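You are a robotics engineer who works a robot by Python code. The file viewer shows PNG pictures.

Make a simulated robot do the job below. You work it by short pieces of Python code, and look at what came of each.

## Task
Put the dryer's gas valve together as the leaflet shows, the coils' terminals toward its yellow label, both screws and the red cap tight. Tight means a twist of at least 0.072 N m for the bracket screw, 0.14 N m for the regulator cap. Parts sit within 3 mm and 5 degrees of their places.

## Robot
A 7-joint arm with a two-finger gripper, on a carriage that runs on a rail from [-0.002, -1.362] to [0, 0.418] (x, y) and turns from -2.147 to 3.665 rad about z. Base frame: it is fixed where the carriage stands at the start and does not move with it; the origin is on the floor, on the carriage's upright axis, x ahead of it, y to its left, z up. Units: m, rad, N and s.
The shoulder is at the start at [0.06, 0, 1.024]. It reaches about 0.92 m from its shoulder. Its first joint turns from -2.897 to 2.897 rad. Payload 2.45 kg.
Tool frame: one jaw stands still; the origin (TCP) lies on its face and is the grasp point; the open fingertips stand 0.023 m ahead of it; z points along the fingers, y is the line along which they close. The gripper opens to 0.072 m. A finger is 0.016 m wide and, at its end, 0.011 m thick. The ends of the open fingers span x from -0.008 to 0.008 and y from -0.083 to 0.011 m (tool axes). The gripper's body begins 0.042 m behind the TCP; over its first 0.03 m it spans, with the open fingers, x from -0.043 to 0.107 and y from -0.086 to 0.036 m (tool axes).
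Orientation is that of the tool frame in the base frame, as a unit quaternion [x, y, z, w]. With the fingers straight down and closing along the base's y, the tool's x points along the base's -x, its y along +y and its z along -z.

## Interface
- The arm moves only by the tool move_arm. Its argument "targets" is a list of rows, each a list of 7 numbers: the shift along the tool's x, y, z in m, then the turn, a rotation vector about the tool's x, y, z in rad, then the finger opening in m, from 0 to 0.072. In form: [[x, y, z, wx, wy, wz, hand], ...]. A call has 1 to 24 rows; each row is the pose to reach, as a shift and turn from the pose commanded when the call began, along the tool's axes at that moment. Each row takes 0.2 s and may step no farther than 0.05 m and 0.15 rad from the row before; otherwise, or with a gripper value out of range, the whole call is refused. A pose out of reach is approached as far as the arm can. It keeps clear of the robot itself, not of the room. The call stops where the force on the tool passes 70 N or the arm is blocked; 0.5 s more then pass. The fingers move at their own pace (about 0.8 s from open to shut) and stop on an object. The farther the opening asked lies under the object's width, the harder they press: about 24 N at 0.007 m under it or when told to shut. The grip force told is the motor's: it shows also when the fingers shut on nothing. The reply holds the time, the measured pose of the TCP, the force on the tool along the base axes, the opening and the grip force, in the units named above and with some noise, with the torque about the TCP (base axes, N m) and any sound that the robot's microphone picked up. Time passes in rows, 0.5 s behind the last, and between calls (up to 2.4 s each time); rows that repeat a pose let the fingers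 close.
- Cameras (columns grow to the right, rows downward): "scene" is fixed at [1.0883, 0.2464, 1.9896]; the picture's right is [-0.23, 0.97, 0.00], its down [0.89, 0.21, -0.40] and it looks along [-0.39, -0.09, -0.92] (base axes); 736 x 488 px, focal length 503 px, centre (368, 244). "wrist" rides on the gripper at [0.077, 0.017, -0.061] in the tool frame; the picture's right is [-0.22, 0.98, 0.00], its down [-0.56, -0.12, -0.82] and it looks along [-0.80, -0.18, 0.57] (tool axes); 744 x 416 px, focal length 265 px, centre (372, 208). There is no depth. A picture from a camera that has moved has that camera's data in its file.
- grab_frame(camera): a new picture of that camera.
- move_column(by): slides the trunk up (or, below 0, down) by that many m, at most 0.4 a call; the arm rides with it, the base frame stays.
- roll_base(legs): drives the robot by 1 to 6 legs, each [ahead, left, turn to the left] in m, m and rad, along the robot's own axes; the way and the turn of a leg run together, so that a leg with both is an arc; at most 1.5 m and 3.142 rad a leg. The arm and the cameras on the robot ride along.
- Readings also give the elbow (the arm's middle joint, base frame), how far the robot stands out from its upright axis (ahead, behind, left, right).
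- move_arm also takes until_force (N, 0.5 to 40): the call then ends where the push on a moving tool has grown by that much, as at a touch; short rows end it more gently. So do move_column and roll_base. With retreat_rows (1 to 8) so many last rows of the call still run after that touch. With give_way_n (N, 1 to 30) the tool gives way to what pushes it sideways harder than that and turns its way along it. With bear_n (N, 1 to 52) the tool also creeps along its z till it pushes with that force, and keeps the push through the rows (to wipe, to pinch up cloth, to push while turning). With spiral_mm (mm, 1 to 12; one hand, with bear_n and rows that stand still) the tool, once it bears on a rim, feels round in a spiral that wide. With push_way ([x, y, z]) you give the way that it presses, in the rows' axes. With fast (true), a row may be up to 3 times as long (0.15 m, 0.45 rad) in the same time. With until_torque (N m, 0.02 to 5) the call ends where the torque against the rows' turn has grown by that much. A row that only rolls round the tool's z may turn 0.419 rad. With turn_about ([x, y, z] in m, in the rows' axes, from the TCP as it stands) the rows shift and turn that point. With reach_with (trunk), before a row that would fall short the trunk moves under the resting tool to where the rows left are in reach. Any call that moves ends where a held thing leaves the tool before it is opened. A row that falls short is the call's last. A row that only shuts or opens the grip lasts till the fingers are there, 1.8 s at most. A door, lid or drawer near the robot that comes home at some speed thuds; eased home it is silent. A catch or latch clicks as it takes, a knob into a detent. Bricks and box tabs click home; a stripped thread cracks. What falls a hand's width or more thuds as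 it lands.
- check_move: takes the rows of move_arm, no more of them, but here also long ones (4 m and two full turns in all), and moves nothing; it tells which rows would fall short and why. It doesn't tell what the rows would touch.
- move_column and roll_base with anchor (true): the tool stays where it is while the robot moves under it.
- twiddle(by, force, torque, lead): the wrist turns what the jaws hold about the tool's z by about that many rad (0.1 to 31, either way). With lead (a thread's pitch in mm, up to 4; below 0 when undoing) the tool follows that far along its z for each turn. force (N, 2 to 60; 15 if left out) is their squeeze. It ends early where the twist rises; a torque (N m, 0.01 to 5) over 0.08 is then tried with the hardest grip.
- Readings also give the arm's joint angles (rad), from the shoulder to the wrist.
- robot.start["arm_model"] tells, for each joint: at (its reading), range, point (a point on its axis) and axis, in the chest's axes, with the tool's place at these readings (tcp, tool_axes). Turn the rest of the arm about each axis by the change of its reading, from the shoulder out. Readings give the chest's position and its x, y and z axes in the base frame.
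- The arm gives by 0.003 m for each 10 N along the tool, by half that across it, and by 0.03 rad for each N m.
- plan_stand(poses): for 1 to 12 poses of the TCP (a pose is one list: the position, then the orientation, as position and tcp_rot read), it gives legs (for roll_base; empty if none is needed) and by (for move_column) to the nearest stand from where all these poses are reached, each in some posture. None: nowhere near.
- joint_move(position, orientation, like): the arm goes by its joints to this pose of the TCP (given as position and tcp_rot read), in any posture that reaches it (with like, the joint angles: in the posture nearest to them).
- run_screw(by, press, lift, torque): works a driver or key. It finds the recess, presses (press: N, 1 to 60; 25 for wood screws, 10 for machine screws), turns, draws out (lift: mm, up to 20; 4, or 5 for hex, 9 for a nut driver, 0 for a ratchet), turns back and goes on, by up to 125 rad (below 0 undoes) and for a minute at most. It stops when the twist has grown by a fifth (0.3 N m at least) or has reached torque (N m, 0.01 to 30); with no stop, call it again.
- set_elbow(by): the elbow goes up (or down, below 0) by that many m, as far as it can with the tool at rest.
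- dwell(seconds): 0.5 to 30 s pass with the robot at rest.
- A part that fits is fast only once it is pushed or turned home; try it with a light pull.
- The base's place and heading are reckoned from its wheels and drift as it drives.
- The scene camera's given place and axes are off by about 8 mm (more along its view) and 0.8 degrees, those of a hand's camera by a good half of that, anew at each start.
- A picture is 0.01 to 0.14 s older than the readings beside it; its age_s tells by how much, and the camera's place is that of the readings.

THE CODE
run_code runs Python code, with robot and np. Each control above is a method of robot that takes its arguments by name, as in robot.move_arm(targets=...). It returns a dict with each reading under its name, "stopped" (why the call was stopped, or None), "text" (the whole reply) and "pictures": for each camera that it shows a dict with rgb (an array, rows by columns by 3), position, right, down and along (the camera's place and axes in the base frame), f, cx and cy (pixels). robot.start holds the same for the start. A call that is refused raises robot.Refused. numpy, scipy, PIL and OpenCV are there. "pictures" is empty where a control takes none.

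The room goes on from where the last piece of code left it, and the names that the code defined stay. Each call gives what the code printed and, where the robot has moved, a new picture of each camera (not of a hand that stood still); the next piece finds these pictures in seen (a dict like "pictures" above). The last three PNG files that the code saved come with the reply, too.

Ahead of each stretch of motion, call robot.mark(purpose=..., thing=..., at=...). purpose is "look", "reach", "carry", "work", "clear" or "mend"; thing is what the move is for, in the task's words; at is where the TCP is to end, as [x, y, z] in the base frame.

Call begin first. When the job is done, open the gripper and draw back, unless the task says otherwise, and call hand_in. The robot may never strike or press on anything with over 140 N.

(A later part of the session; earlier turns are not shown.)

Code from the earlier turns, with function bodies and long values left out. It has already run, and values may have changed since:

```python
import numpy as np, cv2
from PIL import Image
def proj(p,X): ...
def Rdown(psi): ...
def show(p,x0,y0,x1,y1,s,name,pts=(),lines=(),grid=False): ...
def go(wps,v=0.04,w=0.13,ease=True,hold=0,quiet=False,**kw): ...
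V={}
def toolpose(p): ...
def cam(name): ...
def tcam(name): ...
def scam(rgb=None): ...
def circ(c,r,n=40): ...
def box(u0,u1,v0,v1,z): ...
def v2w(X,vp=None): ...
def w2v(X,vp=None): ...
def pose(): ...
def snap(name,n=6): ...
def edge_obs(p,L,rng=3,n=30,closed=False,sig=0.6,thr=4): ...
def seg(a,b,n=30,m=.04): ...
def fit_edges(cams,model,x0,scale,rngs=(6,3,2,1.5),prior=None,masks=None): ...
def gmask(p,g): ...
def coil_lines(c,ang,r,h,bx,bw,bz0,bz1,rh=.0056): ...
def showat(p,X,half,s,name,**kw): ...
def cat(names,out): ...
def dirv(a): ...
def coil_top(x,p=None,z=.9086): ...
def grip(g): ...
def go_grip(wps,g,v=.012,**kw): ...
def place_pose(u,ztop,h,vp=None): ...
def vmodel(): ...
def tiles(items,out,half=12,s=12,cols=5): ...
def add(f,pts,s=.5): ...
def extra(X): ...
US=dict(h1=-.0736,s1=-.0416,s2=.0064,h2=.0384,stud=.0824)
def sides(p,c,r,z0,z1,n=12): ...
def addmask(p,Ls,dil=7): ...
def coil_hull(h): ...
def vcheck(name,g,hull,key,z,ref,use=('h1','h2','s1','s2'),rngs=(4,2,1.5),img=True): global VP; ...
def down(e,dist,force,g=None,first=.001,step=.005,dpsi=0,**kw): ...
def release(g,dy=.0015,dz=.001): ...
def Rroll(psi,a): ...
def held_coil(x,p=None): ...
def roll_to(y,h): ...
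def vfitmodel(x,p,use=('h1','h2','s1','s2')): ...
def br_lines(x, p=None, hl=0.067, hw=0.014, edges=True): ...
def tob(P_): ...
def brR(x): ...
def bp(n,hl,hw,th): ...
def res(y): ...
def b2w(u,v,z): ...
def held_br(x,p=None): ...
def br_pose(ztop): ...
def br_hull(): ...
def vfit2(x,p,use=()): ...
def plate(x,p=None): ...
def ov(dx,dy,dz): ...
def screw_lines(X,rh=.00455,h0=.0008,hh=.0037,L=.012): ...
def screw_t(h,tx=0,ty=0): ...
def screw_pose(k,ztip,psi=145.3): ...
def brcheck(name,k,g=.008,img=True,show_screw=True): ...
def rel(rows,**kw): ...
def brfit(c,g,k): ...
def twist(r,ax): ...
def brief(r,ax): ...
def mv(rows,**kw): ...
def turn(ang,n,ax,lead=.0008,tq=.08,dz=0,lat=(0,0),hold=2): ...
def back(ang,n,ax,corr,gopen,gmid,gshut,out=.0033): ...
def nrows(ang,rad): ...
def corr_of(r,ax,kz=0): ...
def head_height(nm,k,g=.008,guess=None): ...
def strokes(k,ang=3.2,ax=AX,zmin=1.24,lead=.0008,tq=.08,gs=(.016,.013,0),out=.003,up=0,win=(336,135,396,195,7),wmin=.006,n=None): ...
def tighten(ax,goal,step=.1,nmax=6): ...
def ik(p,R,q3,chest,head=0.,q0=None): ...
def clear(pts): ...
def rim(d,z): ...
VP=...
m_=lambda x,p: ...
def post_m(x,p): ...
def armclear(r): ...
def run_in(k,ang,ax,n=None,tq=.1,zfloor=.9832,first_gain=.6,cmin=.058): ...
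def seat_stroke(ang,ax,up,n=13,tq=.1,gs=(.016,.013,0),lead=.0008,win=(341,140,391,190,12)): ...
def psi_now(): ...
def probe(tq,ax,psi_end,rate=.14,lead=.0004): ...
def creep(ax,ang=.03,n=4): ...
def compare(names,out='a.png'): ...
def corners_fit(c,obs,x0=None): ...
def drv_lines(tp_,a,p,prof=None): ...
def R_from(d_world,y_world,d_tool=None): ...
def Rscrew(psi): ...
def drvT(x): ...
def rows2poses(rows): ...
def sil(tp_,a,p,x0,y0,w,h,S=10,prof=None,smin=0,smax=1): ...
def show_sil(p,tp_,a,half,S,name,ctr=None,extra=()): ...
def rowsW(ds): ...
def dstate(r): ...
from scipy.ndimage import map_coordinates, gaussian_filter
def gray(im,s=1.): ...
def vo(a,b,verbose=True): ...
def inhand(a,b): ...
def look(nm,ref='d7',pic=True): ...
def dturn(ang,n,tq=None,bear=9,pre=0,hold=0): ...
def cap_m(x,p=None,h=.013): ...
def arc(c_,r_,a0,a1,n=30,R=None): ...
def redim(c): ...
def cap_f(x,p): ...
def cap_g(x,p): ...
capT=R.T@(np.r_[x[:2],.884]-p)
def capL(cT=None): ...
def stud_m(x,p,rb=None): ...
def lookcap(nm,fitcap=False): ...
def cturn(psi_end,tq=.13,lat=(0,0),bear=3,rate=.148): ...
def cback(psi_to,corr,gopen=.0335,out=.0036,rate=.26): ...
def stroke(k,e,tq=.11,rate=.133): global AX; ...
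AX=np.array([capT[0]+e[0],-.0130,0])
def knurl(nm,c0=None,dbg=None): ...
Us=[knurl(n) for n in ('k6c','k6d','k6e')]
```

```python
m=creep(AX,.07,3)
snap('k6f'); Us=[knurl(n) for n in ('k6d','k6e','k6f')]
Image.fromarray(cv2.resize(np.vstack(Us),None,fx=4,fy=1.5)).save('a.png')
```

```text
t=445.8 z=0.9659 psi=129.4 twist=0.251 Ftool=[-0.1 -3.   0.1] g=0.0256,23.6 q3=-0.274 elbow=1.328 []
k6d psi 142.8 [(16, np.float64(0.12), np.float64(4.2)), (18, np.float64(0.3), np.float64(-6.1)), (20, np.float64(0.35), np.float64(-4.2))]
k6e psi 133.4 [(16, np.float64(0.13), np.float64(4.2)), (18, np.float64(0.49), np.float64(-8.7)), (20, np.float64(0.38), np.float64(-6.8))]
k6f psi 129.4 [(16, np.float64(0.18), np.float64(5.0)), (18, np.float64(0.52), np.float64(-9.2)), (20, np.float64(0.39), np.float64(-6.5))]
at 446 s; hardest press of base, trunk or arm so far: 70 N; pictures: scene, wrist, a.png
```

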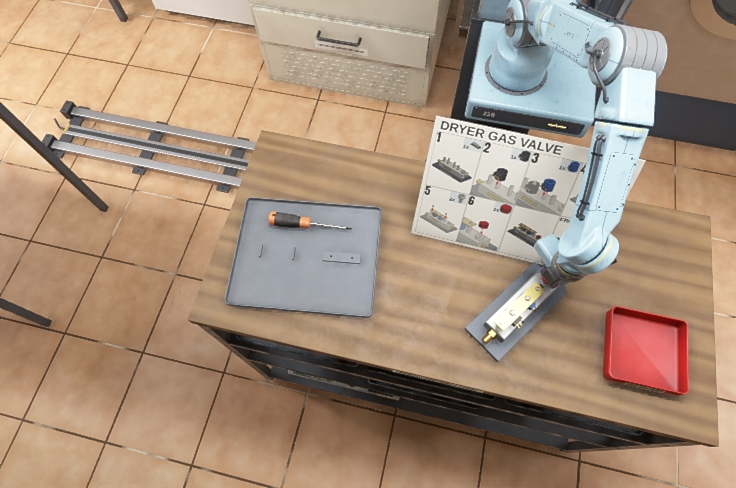

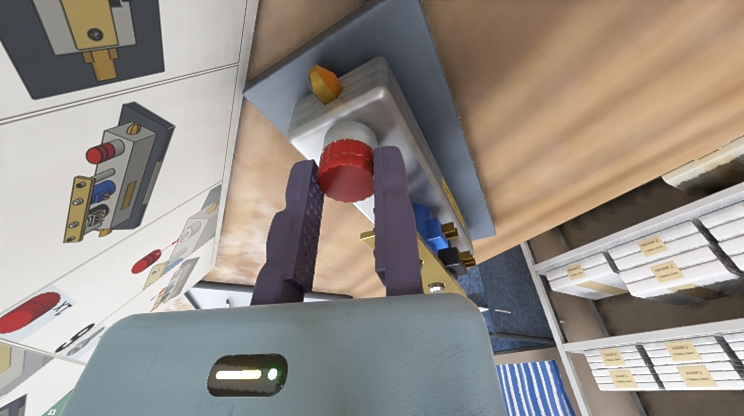

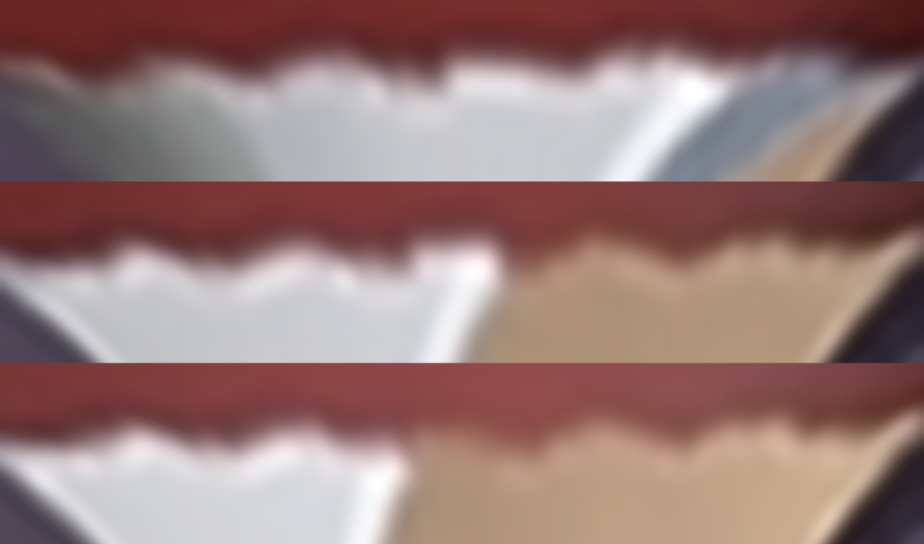

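```python
p,R=pose(); pe=np.array([.67,.575,1.11])
robot.mark(purpose='clear',thing='red cap and gas valve',at=[float(a) for a in pe])
r=mv([[0,0,0,0,0,0,.036],[0,.0035,0,0,0,0,.036]]); brief(r,AX)
snap('k6g'); knurl('k6g',(-.0005,-.0166))
p,R=pose()
r=go([(p+[0,0,.04],R,.04),(pe,Rdown(118),.06)],v=.022); print(armclear(r))
c=gmask(snap('z1',8),.06); s=scam()
VP3=fit_edges([s],plate,VP,[.001,.001,1]); print('valve moved',np.hypot(VP3[0]-.754,VP3[1]-.490))
show(c,0,0,744,416,2,'a.png'); show(s,440,240,600,380,7,'b.png')
```

```text
t=447.0 z=0.9649 psi=128.7 twist=-0.019 Ftool=[ 0.1 -0.1 -0.9] g=0.0358,0.2 q3=-0.276 elbow=1.3264 []
k6g psi 128.8 [(16, np.float64(0.11), np.float64(-7.4)), (18, np.float64(0.29), np.float64(-6.8)), (20, np.float64(0.22), np.float64(-5.4))]
p=[0.67   0.5751 1.1106] psi=118.2 z=[-0.003  0.002 -1.   ] | t: 449.1 | force: [-0.9, 1.0, -0.7] | moment: [0.01, -0.01, 0.03] | grip_width: 0.0589 | grip_force: 0.1 | joint angles: [-0.447, 0.81, -0.363, 1.134, -0.148, 1.477, 0.757] | elbow: [0.3515, 0.5269, 1.3617] | joints allow a turn about the tool's z of: [3.491, -4.189] | trunk travel left (down, up): [-0.59, 0.0] | robot x, y, heading: [0.0027, 0.402, 0.009] | hardest press of base, trunk or arm so far: 70 N | stops so far: 1
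0.1947
fit [0.70928, 0.4909, 145.17038] n 225 inl 154 med 0.22 sd [0.00015, 0.00014, 0.10586]
valve moved 0.04473182634800129
at 449 s; hardest press of base, trunk or arm so far: 70 N; pictures: scene, wrist, a.png, b.png
```

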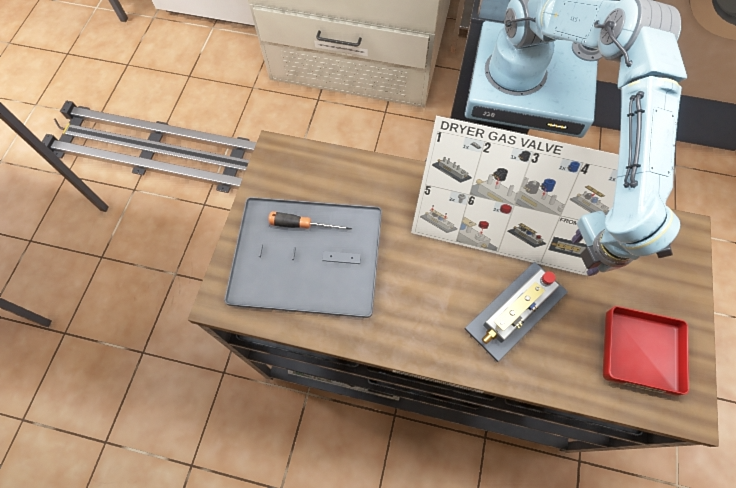

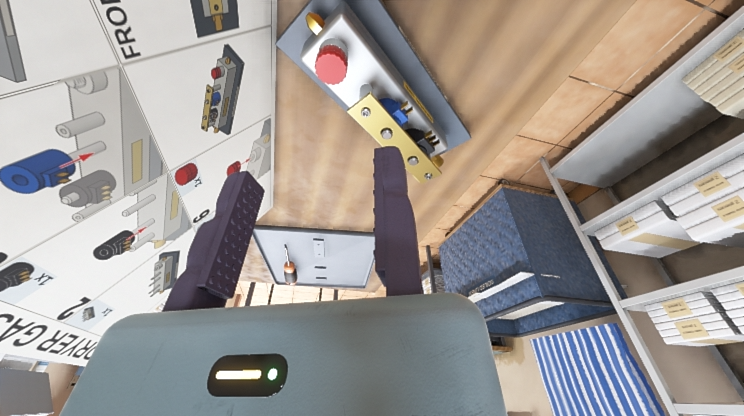

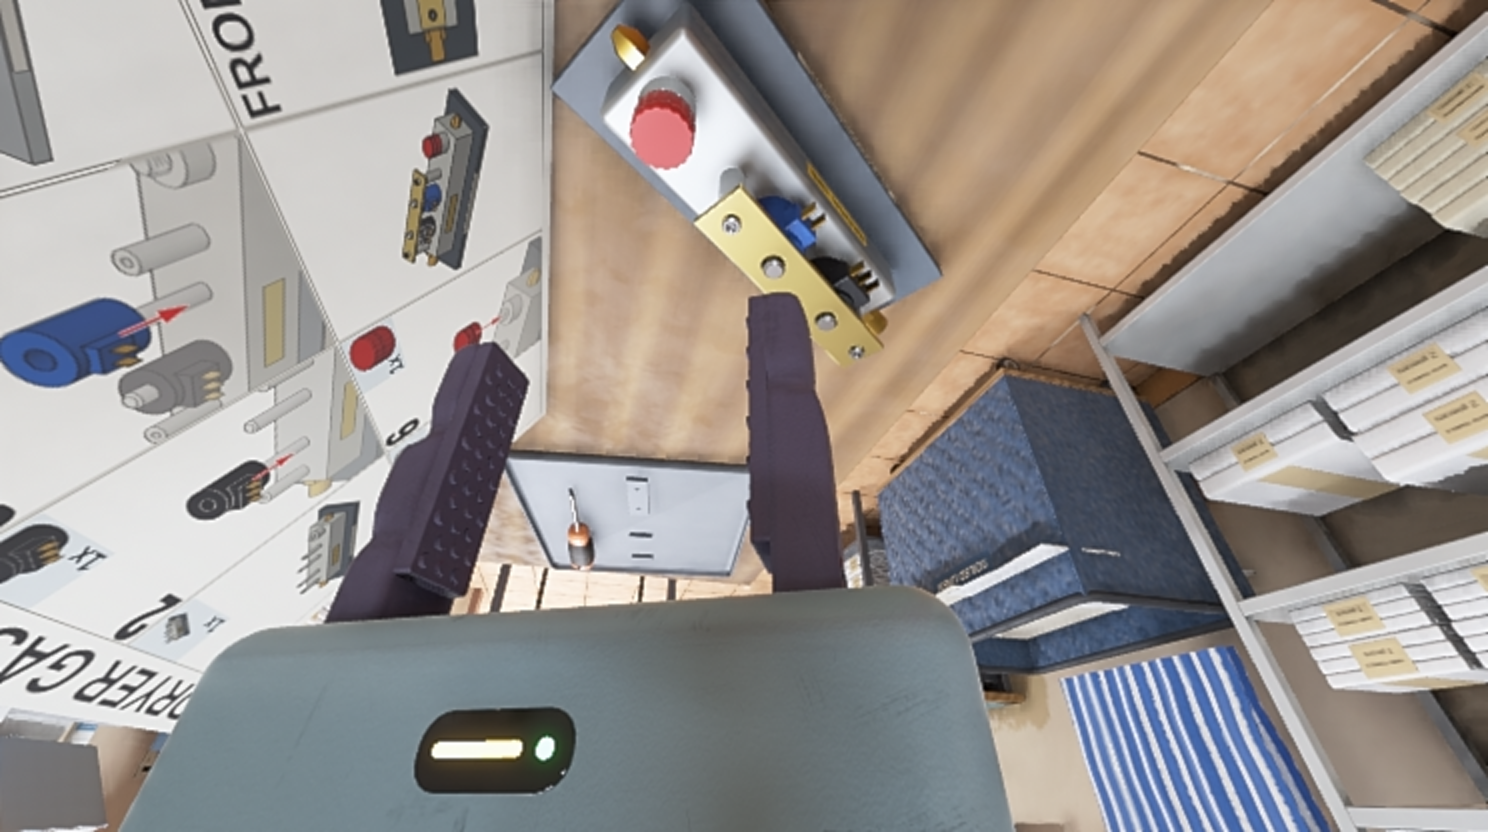

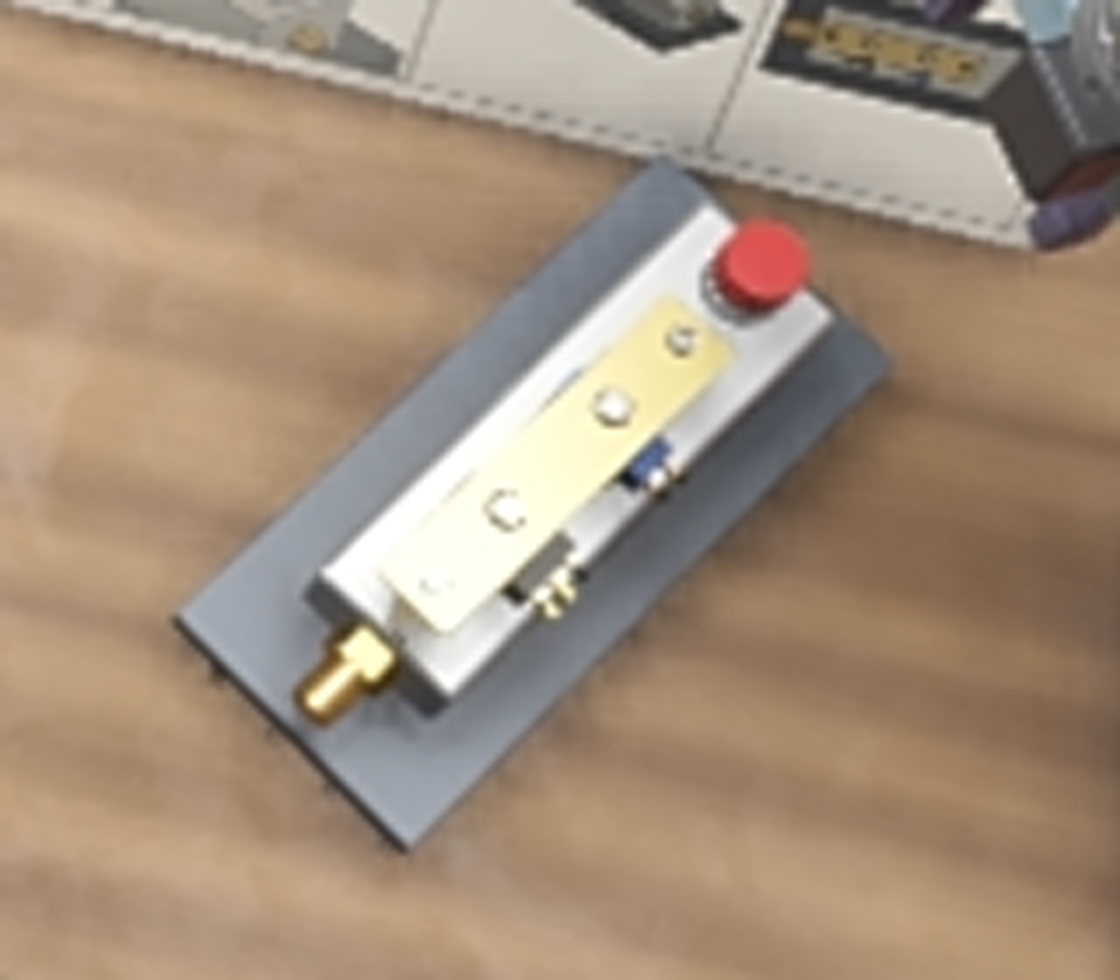

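```python
s0=scam(robot.start['pictures']['scene']['rgb'])
V0=fit_edges([s0],plate,[.754,.490,143],[.001,.001,1]); print('moved',np.hypot(*(VP3-V0)[:2]),VP3[2]-V0[2])
Image.fromarray(np.vstack([cv2.resize(q['rgb'][100:450,180:730],None,fx=2,fy=2,interpolation=cv2.INTER_CUBIC) for q in (s0,s)])).save('a.png')
def rect(c,z,vp,name,S=8000):
    us=np.arange(-.09,.056,1/S); vs=np.arange(-.045,.02,1/S); U,W=np.meshgrid(us,vs)
    uv=proj(c,v2w(np.stack([U.ravel(),W.ravel(),np.full(U.size,z)],1),vp)).reshape(*U.shape,2).astype(np.float32)
    im=cv2.remap(c['rgb'],uv[...,0],uv[...,1],cv2.INTER_CUBIC); im=(255*(im/255.)**.65).astype(np.uint8)
    for k in ('s1','s2'): x=int((US[k]+.09)*S); cv2.line(im,(x,0),(x,im.shape[0]),(0,255,0),1)
    for v in (-.013,-.02,-.025,-.03): y=int((v+.045)*S); im[y,::4]=(255,0,0)
    return im
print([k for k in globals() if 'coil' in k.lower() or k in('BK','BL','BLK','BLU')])
ims=[]
for nm in ('k3a','z1'):
    cc=gmask(cam(nm),V[nm]['r']['grip_width']); vp=fit_edges([cc],plate,VP3,[.001,.001,1]); ims.append(rect(cc,.947,vp,nm))
ims.append(rect(s,.947,VP3,'s'))
Image.fromarray(np.vstack(ims)).save('b.png')
```

```text
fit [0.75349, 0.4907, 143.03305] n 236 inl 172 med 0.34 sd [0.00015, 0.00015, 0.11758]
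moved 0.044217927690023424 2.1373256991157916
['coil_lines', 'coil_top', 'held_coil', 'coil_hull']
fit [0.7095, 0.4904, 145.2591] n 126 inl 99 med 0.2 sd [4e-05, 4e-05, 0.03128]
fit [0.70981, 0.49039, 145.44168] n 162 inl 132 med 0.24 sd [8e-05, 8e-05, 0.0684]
at 449 s; hardest press of base, trunk or arm so far: 70 N; pictures: a.png, b.png
```

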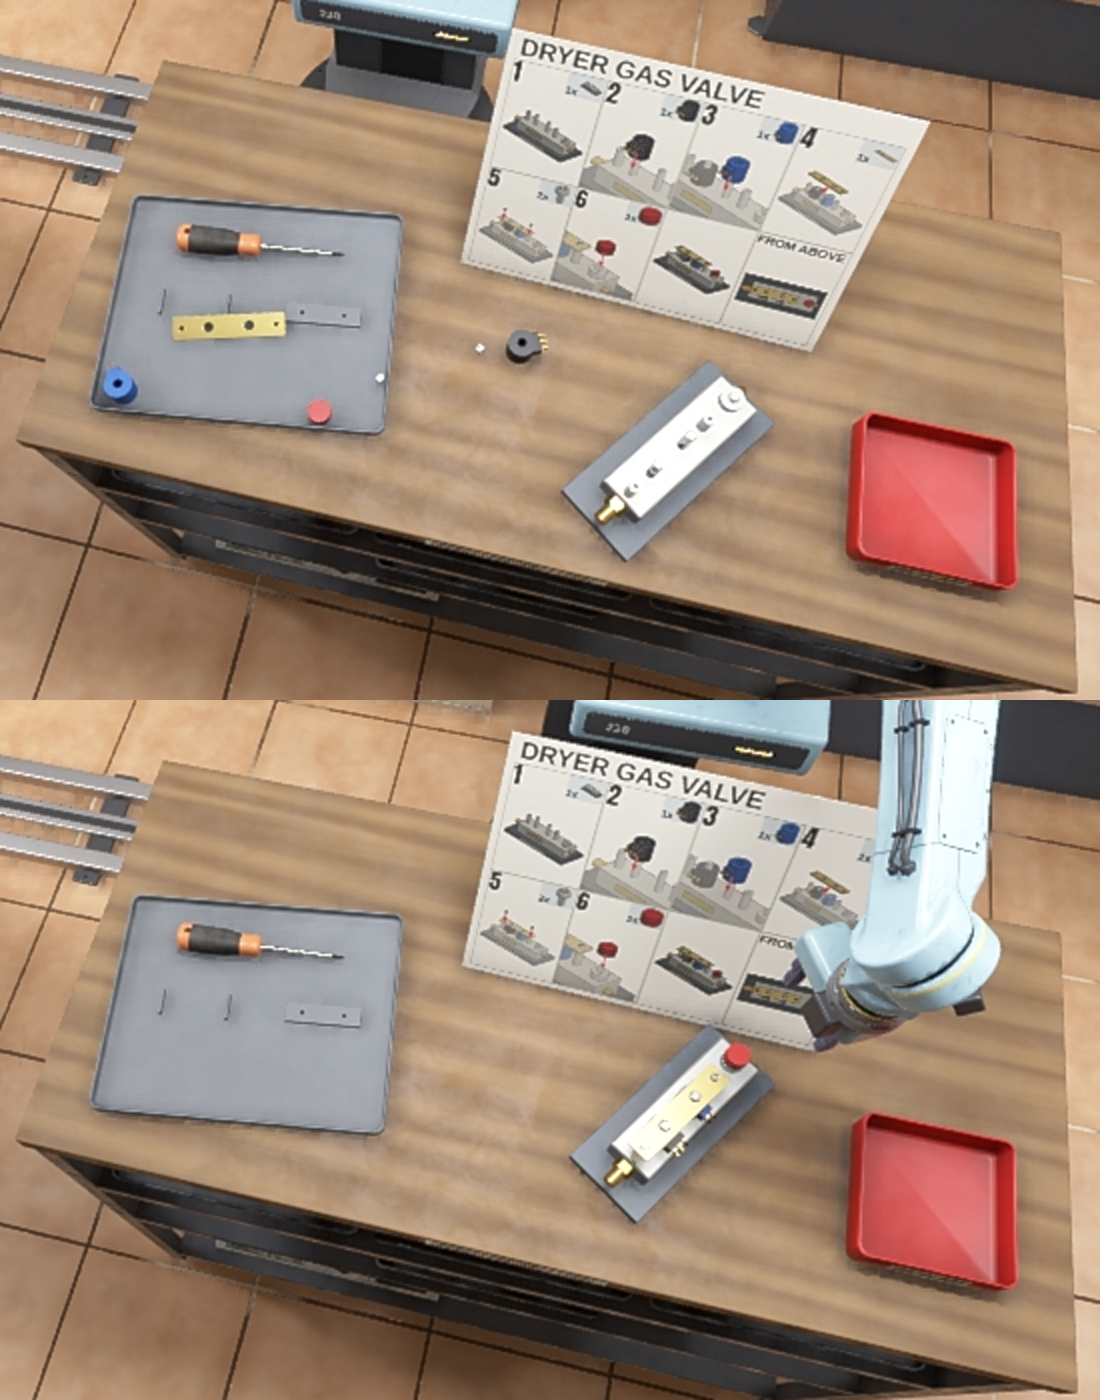

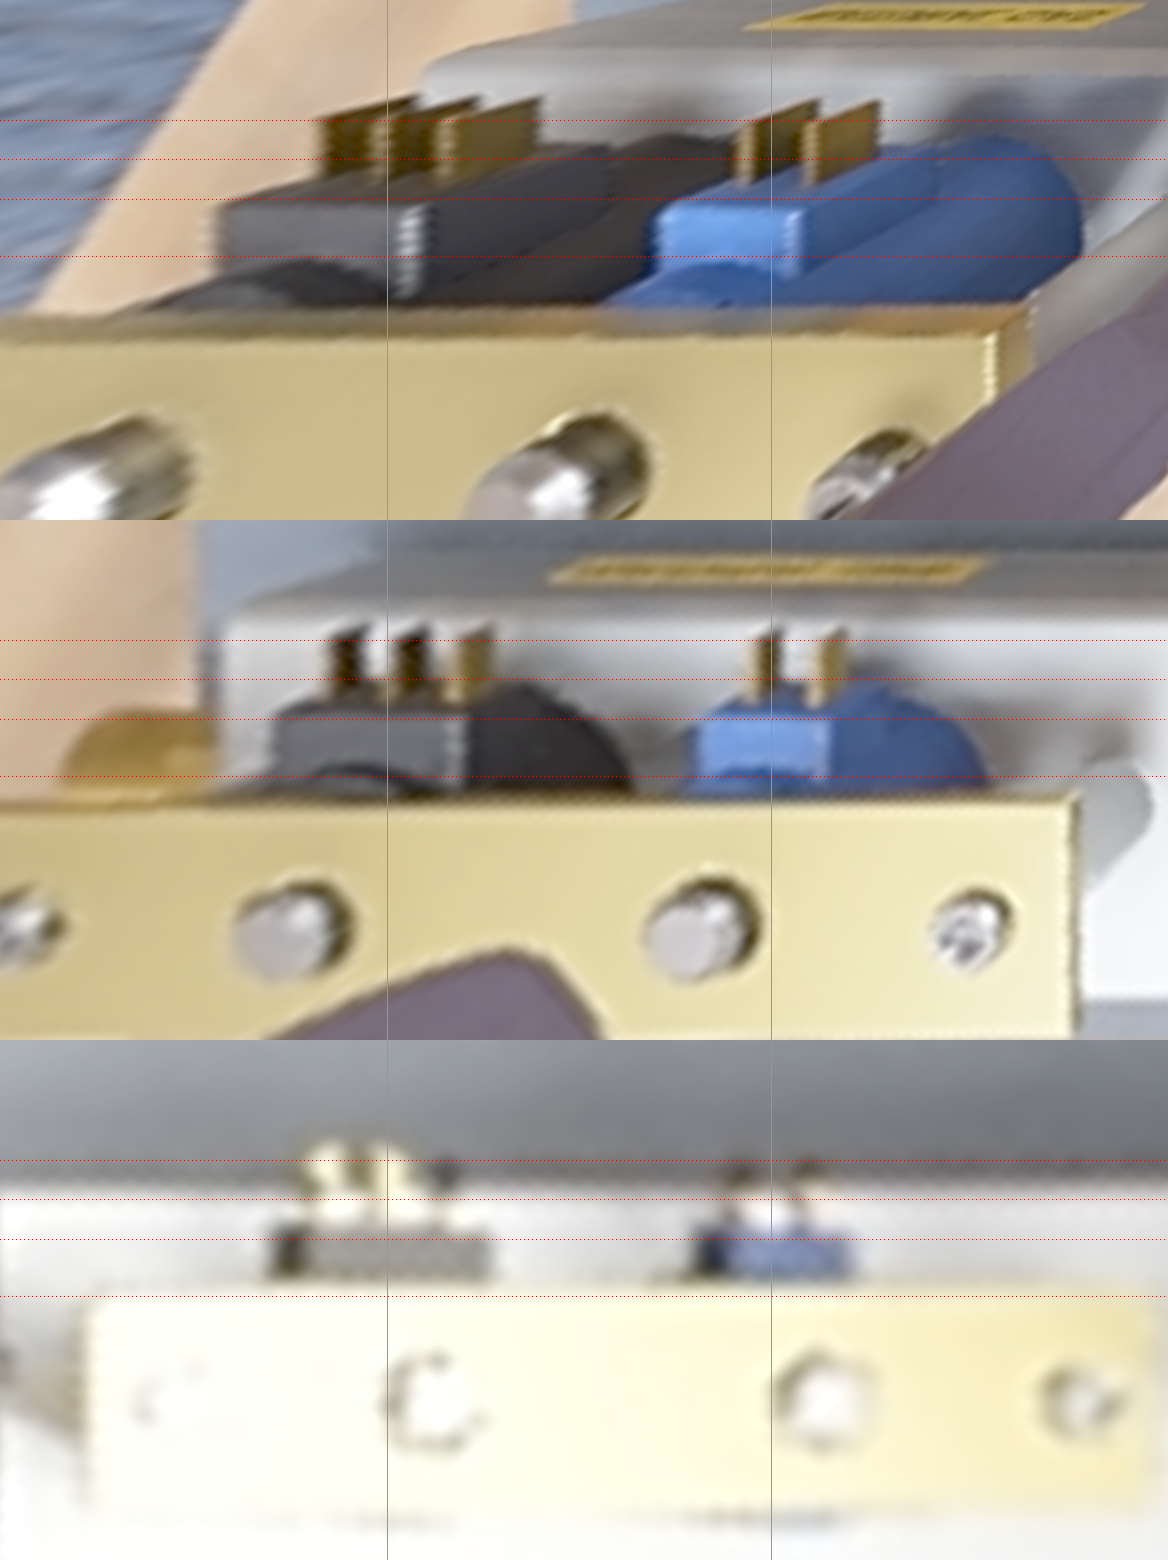

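Request:
hand_in()

```text
Handed in.
```

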